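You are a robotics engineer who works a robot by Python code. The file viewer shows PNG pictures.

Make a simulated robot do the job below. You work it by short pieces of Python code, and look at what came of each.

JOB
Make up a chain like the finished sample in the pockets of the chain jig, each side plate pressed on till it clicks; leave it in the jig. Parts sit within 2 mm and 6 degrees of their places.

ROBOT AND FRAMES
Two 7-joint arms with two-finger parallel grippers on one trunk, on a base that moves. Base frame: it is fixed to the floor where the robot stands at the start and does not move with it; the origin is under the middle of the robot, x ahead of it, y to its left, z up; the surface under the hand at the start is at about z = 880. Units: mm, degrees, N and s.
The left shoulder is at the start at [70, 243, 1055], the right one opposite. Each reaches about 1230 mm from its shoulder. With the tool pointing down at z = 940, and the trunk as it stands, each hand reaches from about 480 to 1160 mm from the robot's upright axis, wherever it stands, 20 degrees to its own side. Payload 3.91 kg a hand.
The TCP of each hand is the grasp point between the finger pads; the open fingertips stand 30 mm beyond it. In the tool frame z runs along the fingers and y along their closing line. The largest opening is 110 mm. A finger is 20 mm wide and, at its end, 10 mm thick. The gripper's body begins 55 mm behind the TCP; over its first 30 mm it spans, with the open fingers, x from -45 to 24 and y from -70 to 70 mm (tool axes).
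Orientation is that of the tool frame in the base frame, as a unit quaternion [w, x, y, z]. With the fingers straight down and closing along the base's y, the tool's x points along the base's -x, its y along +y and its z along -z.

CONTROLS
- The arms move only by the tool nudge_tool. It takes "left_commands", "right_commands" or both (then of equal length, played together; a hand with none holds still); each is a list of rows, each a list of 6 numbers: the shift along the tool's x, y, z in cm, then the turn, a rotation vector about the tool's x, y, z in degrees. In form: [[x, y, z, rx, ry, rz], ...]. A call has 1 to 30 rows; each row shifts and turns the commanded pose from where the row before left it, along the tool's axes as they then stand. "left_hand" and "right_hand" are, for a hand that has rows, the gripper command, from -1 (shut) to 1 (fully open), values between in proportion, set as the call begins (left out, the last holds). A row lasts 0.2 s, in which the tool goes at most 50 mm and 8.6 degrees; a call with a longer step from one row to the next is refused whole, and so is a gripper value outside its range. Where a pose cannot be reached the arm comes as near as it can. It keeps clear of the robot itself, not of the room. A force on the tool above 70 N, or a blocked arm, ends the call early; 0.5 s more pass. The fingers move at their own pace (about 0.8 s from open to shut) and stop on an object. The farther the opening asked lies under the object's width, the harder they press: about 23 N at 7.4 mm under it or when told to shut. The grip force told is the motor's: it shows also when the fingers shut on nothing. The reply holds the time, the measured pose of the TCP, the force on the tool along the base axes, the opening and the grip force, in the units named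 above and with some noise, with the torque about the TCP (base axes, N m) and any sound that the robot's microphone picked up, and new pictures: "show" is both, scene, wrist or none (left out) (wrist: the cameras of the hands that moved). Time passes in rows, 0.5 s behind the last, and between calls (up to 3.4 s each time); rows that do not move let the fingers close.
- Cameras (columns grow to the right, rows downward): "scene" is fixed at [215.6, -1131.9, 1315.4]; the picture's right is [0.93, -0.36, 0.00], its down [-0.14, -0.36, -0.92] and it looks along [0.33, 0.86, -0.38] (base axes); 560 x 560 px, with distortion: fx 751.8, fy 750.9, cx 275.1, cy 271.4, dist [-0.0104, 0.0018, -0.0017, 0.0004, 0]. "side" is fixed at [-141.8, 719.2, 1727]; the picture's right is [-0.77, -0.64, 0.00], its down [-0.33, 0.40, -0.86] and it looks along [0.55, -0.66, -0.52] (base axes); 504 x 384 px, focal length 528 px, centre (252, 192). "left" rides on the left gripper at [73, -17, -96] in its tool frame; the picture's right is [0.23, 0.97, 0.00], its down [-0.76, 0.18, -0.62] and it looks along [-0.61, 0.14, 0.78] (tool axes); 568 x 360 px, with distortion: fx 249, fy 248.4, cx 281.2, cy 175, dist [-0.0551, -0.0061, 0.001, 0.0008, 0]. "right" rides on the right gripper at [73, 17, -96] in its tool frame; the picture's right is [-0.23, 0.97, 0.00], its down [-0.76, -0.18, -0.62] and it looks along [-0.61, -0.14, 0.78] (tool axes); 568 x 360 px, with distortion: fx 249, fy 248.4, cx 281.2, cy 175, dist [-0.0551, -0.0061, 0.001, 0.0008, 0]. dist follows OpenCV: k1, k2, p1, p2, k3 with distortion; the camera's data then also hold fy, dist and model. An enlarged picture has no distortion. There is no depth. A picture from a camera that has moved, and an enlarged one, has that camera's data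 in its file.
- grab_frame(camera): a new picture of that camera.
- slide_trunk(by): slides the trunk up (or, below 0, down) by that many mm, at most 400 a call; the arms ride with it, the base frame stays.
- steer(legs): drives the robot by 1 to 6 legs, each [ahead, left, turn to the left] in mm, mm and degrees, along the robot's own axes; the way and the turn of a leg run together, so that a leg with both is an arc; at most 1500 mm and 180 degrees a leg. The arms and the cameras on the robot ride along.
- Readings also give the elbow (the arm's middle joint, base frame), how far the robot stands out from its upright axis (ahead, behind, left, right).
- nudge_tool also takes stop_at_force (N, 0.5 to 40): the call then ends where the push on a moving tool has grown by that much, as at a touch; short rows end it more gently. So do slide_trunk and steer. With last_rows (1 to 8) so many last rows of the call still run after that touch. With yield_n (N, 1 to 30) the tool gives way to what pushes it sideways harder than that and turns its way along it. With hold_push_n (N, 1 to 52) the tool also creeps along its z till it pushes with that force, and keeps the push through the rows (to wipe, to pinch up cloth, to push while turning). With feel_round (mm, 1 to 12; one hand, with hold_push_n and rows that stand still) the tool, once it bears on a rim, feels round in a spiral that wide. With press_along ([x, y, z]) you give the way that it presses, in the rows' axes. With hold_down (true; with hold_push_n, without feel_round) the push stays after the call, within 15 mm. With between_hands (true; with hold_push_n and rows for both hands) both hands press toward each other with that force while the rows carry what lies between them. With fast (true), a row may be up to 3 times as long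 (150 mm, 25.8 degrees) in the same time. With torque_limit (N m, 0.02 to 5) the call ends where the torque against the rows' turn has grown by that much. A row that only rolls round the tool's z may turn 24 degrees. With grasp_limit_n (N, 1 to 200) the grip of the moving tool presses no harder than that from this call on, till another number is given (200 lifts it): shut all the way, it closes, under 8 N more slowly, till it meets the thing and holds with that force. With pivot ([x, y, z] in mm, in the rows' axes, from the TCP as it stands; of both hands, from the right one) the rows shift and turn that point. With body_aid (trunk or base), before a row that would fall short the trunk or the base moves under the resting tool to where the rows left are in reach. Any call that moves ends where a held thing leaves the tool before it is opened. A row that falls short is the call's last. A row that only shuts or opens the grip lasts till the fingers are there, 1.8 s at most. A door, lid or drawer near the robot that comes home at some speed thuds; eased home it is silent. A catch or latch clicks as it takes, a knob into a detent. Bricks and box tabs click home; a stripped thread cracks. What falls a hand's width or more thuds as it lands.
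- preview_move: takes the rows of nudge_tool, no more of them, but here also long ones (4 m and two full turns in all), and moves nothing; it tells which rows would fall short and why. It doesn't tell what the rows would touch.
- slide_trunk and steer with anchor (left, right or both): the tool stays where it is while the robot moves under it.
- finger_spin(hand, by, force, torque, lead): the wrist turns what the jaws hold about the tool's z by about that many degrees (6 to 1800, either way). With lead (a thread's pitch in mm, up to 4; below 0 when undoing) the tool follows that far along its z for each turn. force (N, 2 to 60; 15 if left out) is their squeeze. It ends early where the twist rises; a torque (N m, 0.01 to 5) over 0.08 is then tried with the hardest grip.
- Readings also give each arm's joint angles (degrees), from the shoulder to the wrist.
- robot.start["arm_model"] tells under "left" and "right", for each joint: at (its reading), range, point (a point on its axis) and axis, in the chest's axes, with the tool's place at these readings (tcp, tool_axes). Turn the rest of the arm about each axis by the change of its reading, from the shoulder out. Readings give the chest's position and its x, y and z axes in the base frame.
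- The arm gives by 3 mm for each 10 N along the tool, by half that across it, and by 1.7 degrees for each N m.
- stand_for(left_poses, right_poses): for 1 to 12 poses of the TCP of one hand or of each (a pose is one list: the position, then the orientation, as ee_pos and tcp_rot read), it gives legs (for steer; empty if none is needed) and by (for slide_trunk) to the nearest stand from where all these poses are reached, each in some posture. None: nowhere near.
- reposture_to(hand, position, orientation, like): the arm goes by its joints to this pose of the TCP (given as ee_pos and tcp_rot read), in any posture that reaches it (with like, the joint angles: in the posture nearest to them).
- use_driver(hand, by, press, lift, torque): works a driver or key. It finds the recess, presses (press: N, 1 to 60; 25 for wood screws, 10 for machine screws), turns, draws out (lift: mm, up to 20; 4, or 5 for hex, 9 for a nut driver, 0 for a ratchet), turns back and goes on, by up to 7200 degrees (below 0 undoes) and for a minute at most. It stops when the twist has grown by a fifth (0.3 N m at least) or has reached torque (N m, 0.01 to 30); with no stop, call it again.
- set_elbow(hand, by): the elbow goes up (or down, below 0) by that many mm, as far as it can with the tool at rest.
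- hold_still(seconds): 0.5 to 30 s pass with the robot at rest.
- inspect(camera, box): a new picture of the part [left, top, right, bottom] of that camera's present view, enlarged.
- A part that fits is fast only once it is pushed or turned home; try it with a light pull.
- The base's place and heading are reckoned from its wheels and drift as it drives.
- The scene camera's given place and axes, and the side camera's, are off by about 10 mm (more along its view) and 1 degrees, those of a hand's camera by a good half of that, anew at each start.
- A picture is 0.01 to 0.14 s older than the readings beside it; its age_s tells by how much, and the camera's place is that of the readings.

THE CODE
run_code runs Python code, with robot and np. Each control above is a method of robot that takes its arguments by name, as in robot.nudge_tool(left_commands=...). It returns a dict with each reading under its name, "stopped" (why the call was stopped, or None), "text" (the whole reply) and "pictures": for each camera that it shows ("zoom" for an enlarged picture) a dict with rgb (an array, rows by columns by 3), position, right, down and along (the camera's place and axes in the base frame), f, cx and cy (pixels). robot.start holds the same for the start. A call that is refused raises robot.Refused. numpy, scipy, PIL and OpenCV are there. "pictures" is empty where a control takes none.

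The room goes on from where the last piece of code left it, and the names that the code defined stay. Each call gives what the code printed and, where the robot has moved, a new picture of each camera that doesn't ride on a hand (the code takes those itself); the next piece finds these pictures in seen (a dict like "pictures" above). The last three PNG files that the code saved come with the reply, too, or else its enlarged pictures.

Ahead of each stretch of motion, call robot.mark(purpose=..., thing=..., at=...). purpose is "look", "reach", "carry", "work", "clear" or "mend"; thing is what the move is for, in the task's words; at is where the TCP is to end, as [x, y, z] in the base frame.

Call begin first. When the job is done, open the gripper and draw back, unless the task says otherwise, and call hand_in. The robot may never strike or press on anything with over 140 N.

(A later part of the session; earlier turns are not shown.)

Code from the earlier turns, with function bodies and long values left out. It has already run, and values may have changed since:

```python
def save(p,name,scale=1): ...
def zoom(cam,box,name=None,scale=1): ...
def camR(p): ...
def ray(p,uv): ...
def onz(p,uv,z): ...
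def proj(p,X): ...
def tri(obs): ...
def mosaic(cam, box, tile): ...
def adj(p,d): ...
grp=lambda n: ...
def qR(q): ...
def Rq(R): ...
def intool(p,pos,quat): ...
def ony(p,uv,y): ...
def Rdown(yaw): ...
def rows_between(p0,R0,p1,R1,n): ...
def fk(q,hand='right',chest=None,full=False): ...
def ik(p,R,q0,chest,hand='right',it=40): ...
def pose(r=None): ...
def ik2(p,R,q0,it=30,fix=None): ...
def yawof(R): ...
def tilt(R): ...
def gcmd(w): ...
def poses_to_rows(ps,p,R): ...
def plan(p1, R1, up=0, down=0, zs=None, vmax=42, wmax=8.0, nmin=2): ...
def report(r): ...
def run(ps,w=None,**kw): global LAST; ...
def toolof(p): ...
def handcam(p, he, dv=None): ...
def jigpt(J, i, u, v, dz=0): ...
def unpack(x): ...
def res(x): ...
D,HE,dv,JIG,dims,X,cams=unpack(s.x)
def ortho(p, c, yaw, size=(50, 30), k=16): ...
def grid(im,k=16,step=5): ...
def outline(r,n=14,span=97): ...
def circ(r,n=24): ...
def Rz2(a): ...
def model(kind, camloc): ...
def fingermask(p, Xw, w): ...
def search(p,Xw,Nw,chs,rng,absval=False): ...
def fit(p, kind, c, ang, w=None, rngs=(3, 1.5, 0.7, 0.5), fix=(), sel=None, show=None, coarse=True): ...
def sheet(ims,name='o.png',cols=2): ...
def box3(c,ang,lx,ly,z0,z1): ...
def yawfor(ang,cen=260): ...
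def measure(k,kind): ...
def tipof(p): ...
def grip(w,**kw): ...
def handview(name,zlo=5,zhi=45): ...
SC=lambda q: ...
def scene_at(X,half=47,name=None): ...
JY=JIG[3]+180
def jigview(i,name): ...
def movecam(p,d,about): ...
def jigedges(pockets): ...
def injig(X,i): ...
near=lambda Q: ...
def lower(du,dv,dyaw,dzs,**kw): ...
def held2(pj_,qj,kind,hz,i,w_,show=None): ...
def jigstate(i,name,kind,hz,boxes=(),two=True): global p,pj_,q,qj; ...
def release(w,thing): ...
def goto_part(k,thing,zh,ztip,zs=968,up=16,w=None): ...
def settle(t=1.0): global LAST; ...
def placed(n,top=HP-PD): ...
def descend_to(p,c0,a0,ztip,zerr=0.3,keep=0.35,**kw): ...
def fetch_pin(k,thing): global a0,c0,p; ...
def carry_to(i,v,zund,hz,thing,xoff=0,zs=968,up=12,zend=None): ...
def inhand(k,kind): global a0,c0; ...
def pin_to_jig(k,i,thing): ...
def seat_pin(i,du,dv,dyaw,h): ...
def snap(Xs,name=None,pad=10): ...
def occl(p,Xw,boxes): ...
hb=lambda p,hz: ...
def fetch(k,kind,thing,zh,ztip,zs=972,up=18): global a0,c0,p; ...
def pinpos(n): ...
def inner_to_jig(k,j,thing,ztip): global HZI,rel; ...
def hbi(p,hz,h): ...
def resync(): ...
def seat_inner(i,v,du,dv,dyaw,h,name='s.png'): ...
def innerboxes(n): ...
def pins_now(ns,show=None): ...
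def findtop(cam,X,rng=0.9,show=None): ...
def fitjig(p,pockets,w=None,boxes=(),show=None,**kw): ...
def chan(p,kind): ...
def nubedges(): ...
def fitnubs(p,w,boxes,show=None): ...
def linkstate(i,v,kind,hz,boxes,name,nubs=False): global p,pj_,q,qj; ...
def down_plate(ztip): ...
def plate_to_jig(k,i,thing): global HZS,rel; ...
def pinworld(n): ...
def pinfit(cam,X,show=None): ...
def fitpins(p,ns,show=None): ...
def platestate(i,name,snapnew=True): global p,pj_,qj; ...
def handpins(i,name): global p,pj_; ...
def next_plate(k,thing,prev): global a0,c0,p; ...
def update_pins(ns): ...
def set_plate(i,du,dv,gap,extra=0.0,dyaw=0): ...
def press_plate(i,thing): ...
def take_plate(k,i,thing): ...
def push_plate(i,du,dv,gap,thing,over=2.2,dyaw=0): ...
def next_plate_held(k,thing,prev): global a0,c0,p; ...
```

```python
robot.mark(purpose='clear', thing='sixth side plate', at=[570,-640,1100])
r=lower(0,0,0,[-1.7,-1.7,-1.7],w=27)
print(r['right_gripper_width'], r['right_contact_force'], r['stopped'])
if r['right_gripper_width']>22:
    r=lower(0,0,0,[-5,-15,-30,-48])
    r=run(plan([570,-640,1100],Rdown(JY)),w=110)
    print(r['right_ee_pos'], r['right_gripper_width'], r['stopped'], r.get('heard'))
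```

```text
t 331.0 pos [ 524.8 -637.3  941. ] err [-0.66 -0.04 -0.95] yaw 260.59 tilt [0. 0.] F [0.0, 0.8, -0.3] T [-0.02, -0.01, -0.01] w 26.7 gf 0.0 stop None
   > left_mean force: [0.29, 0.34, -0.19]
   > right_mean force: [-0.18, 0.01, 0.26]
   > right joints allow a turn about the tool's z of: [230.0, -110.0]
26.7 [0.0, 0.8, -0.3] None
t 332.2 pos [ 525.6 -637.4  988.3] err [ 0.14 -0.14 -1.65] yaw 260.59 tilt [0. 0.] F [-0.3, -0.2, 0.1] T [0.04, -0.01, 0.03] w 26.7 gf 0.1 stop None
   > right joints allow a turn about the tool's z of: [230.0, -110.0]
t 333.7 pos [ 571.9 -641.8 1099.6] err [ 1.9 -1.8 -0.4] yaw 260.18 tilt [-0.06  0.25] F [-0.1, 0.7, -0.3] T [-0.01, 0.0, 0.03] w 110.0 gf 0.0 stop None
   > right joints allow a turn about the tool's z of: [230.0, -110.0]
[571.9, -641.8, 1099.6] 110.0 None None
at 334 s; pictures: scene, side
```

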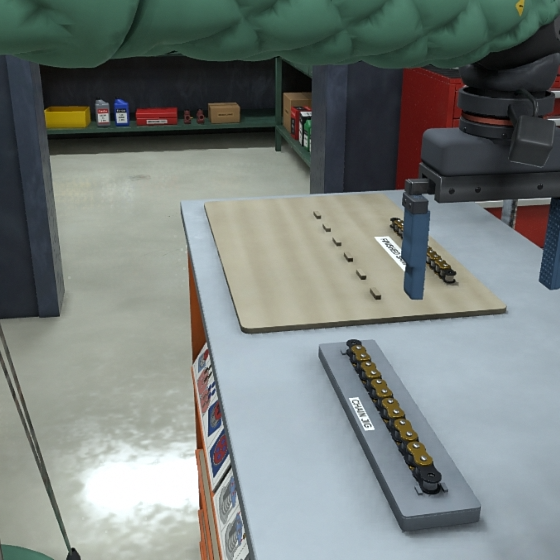

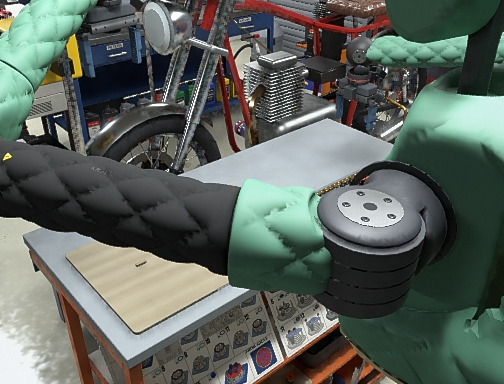

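```python
m=mosaic('scene',[325,325,465,510],(94,94)); save(m,'s.png')
m2=mosaic('scene',[295,195,480,310],(94,94)); save(m2,'s2.png')
g=robot.grab_frame(camera='right')
save(g['pictures']['right'],'s3.png',2)
try:
    print(pins_now(range(12)))
except Exception as e: print(e)
```

```text
pins range(0, 12) [[0.30000000000000104, 0.40000000000000113], [0.1500000000000009, 0.30000000000000104], [0.30000000000000104, 0.30000000000000104], [0.30000000000000104, 0.20000000000000095], [0.250000000000001, 0.1500000000000009], [0.3500000000000011, 0.10000000000000087], [0.1500000000000009, -0.24999999999999944], [7.771561172376096e-16, -0.1999999999999994], [0.10000000000000087, -0.1999999999999994], [-0.09999999999999931, -0.24999999999999944], [-0.14999999999999936, -0.14999999999999936], [0.05000000000000082, -0.09999999999999931]]
[[ 0.3   0.4 ]
 [ 0.15  0.3 ]
 [ 0.3   0.3 ]
 [ 0.3   0.2 ]
 [ 0.25  0.15]
 [ 0.35  0.1 ]
 [ 0.15 -0.25]
 [ 0.   -0.2 ]
 [ 0.1  -0.2 ]
 [-0.1  -0.25]
 [-0.15 -0.15]
 [ 0.05 -0.1 ]]
at 334 s; pictures: s.png, s2.png, s3.png
```

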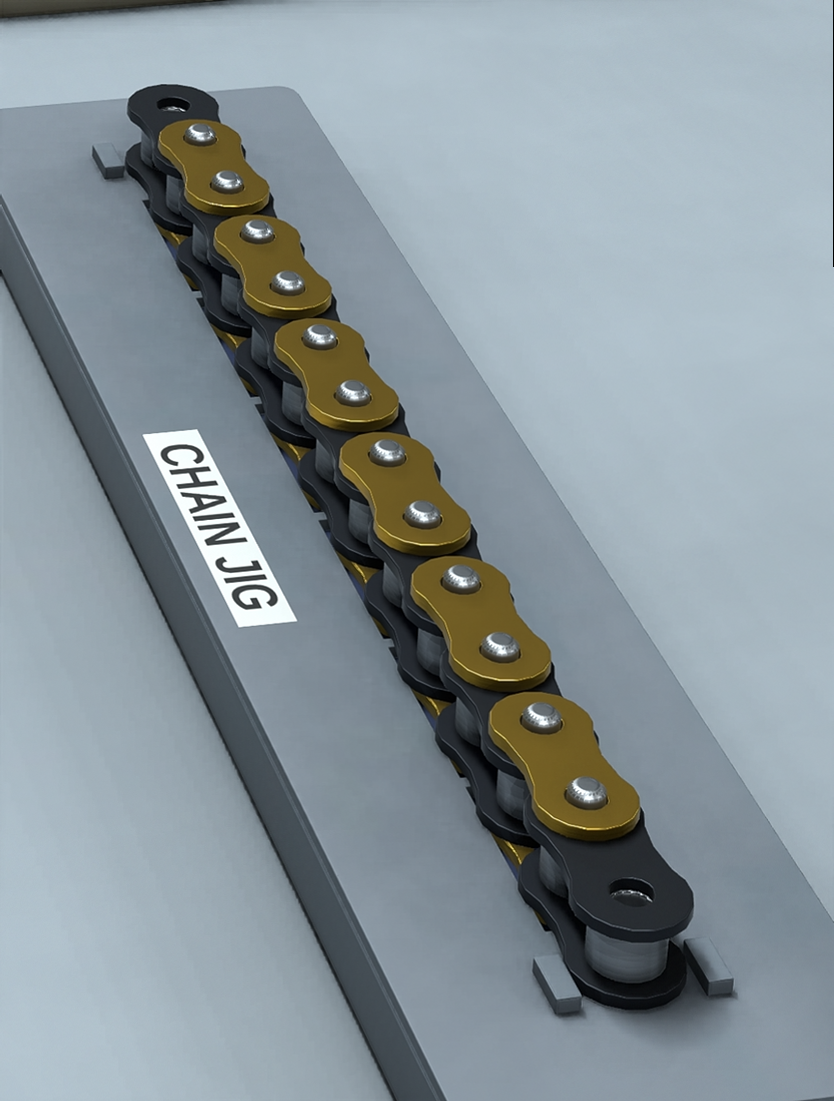

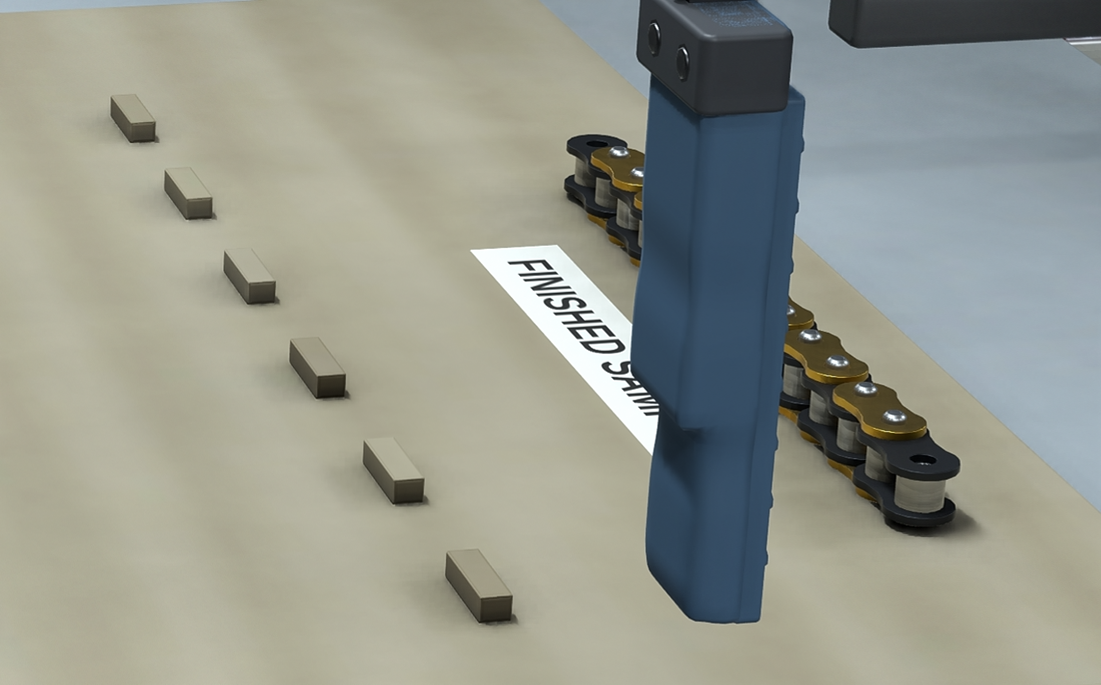

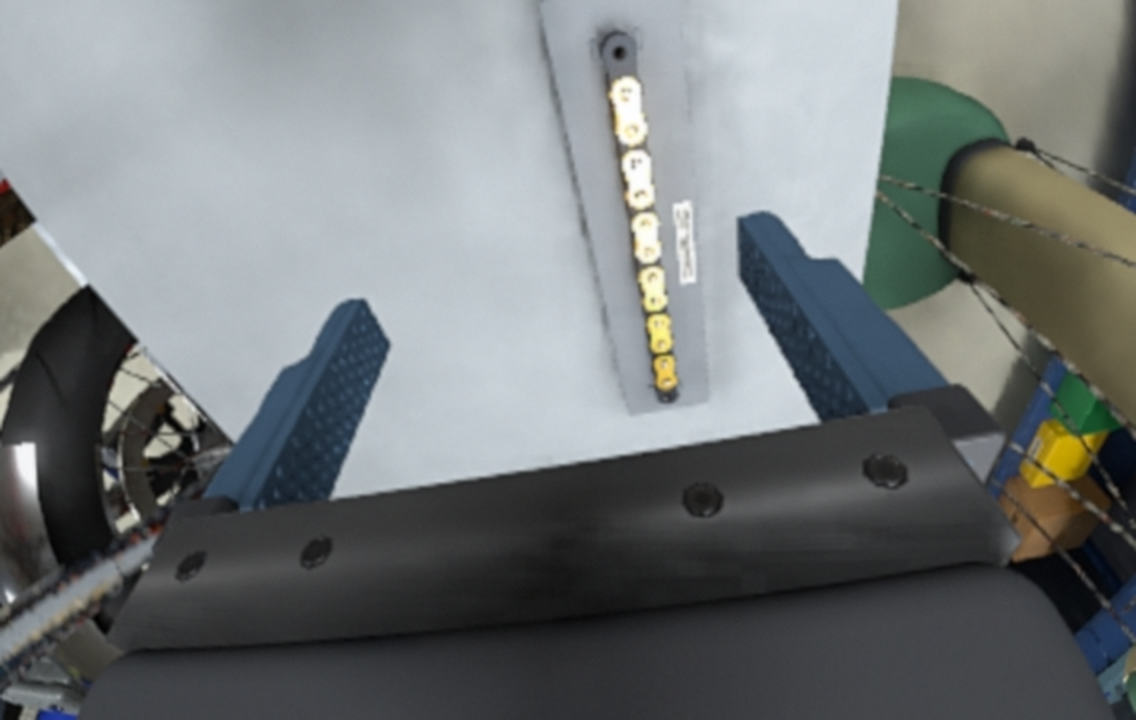

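```python
z=robot.inspect(camera='right',box=[275,5,365,95]); save(z['pictures']['zoom'],'a.png')
z=robot.inspect(camera='right',box=[285,125,375,215]); save(z['pictures']['zoom'],'b.png')
scene_at(jigpt(JIG,5,0,0,15),45,'s.png')
```

```text
at 334 s; pictures: a.png, b.png, s.png
```

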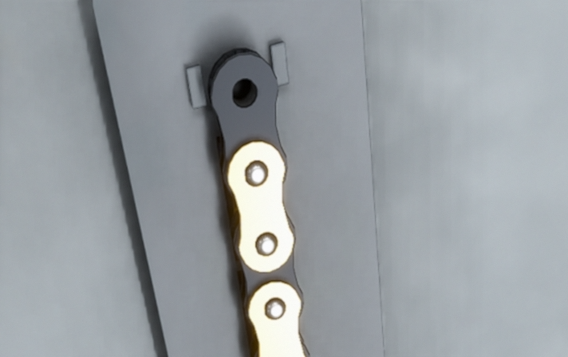

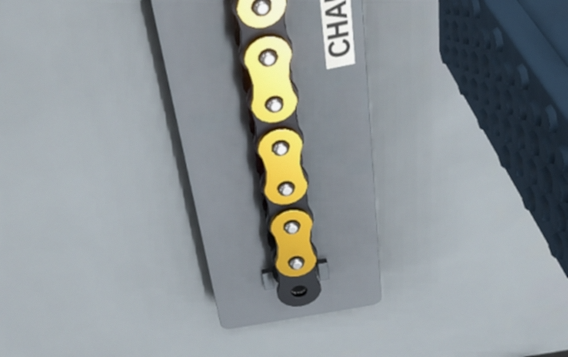

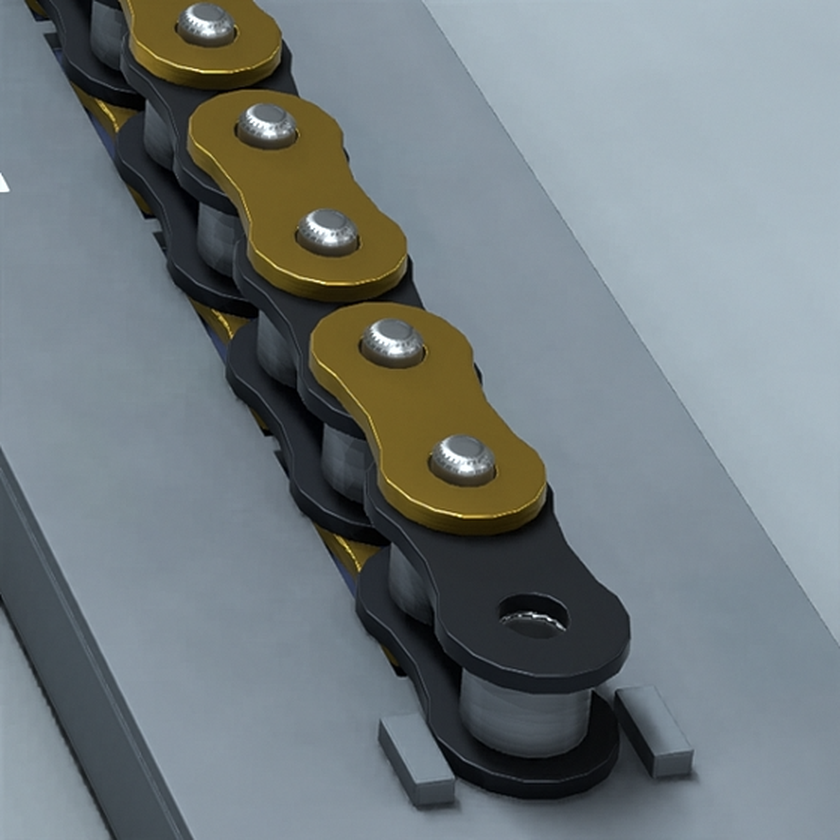

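Request:
hand_in()

```text
Handed in.
```

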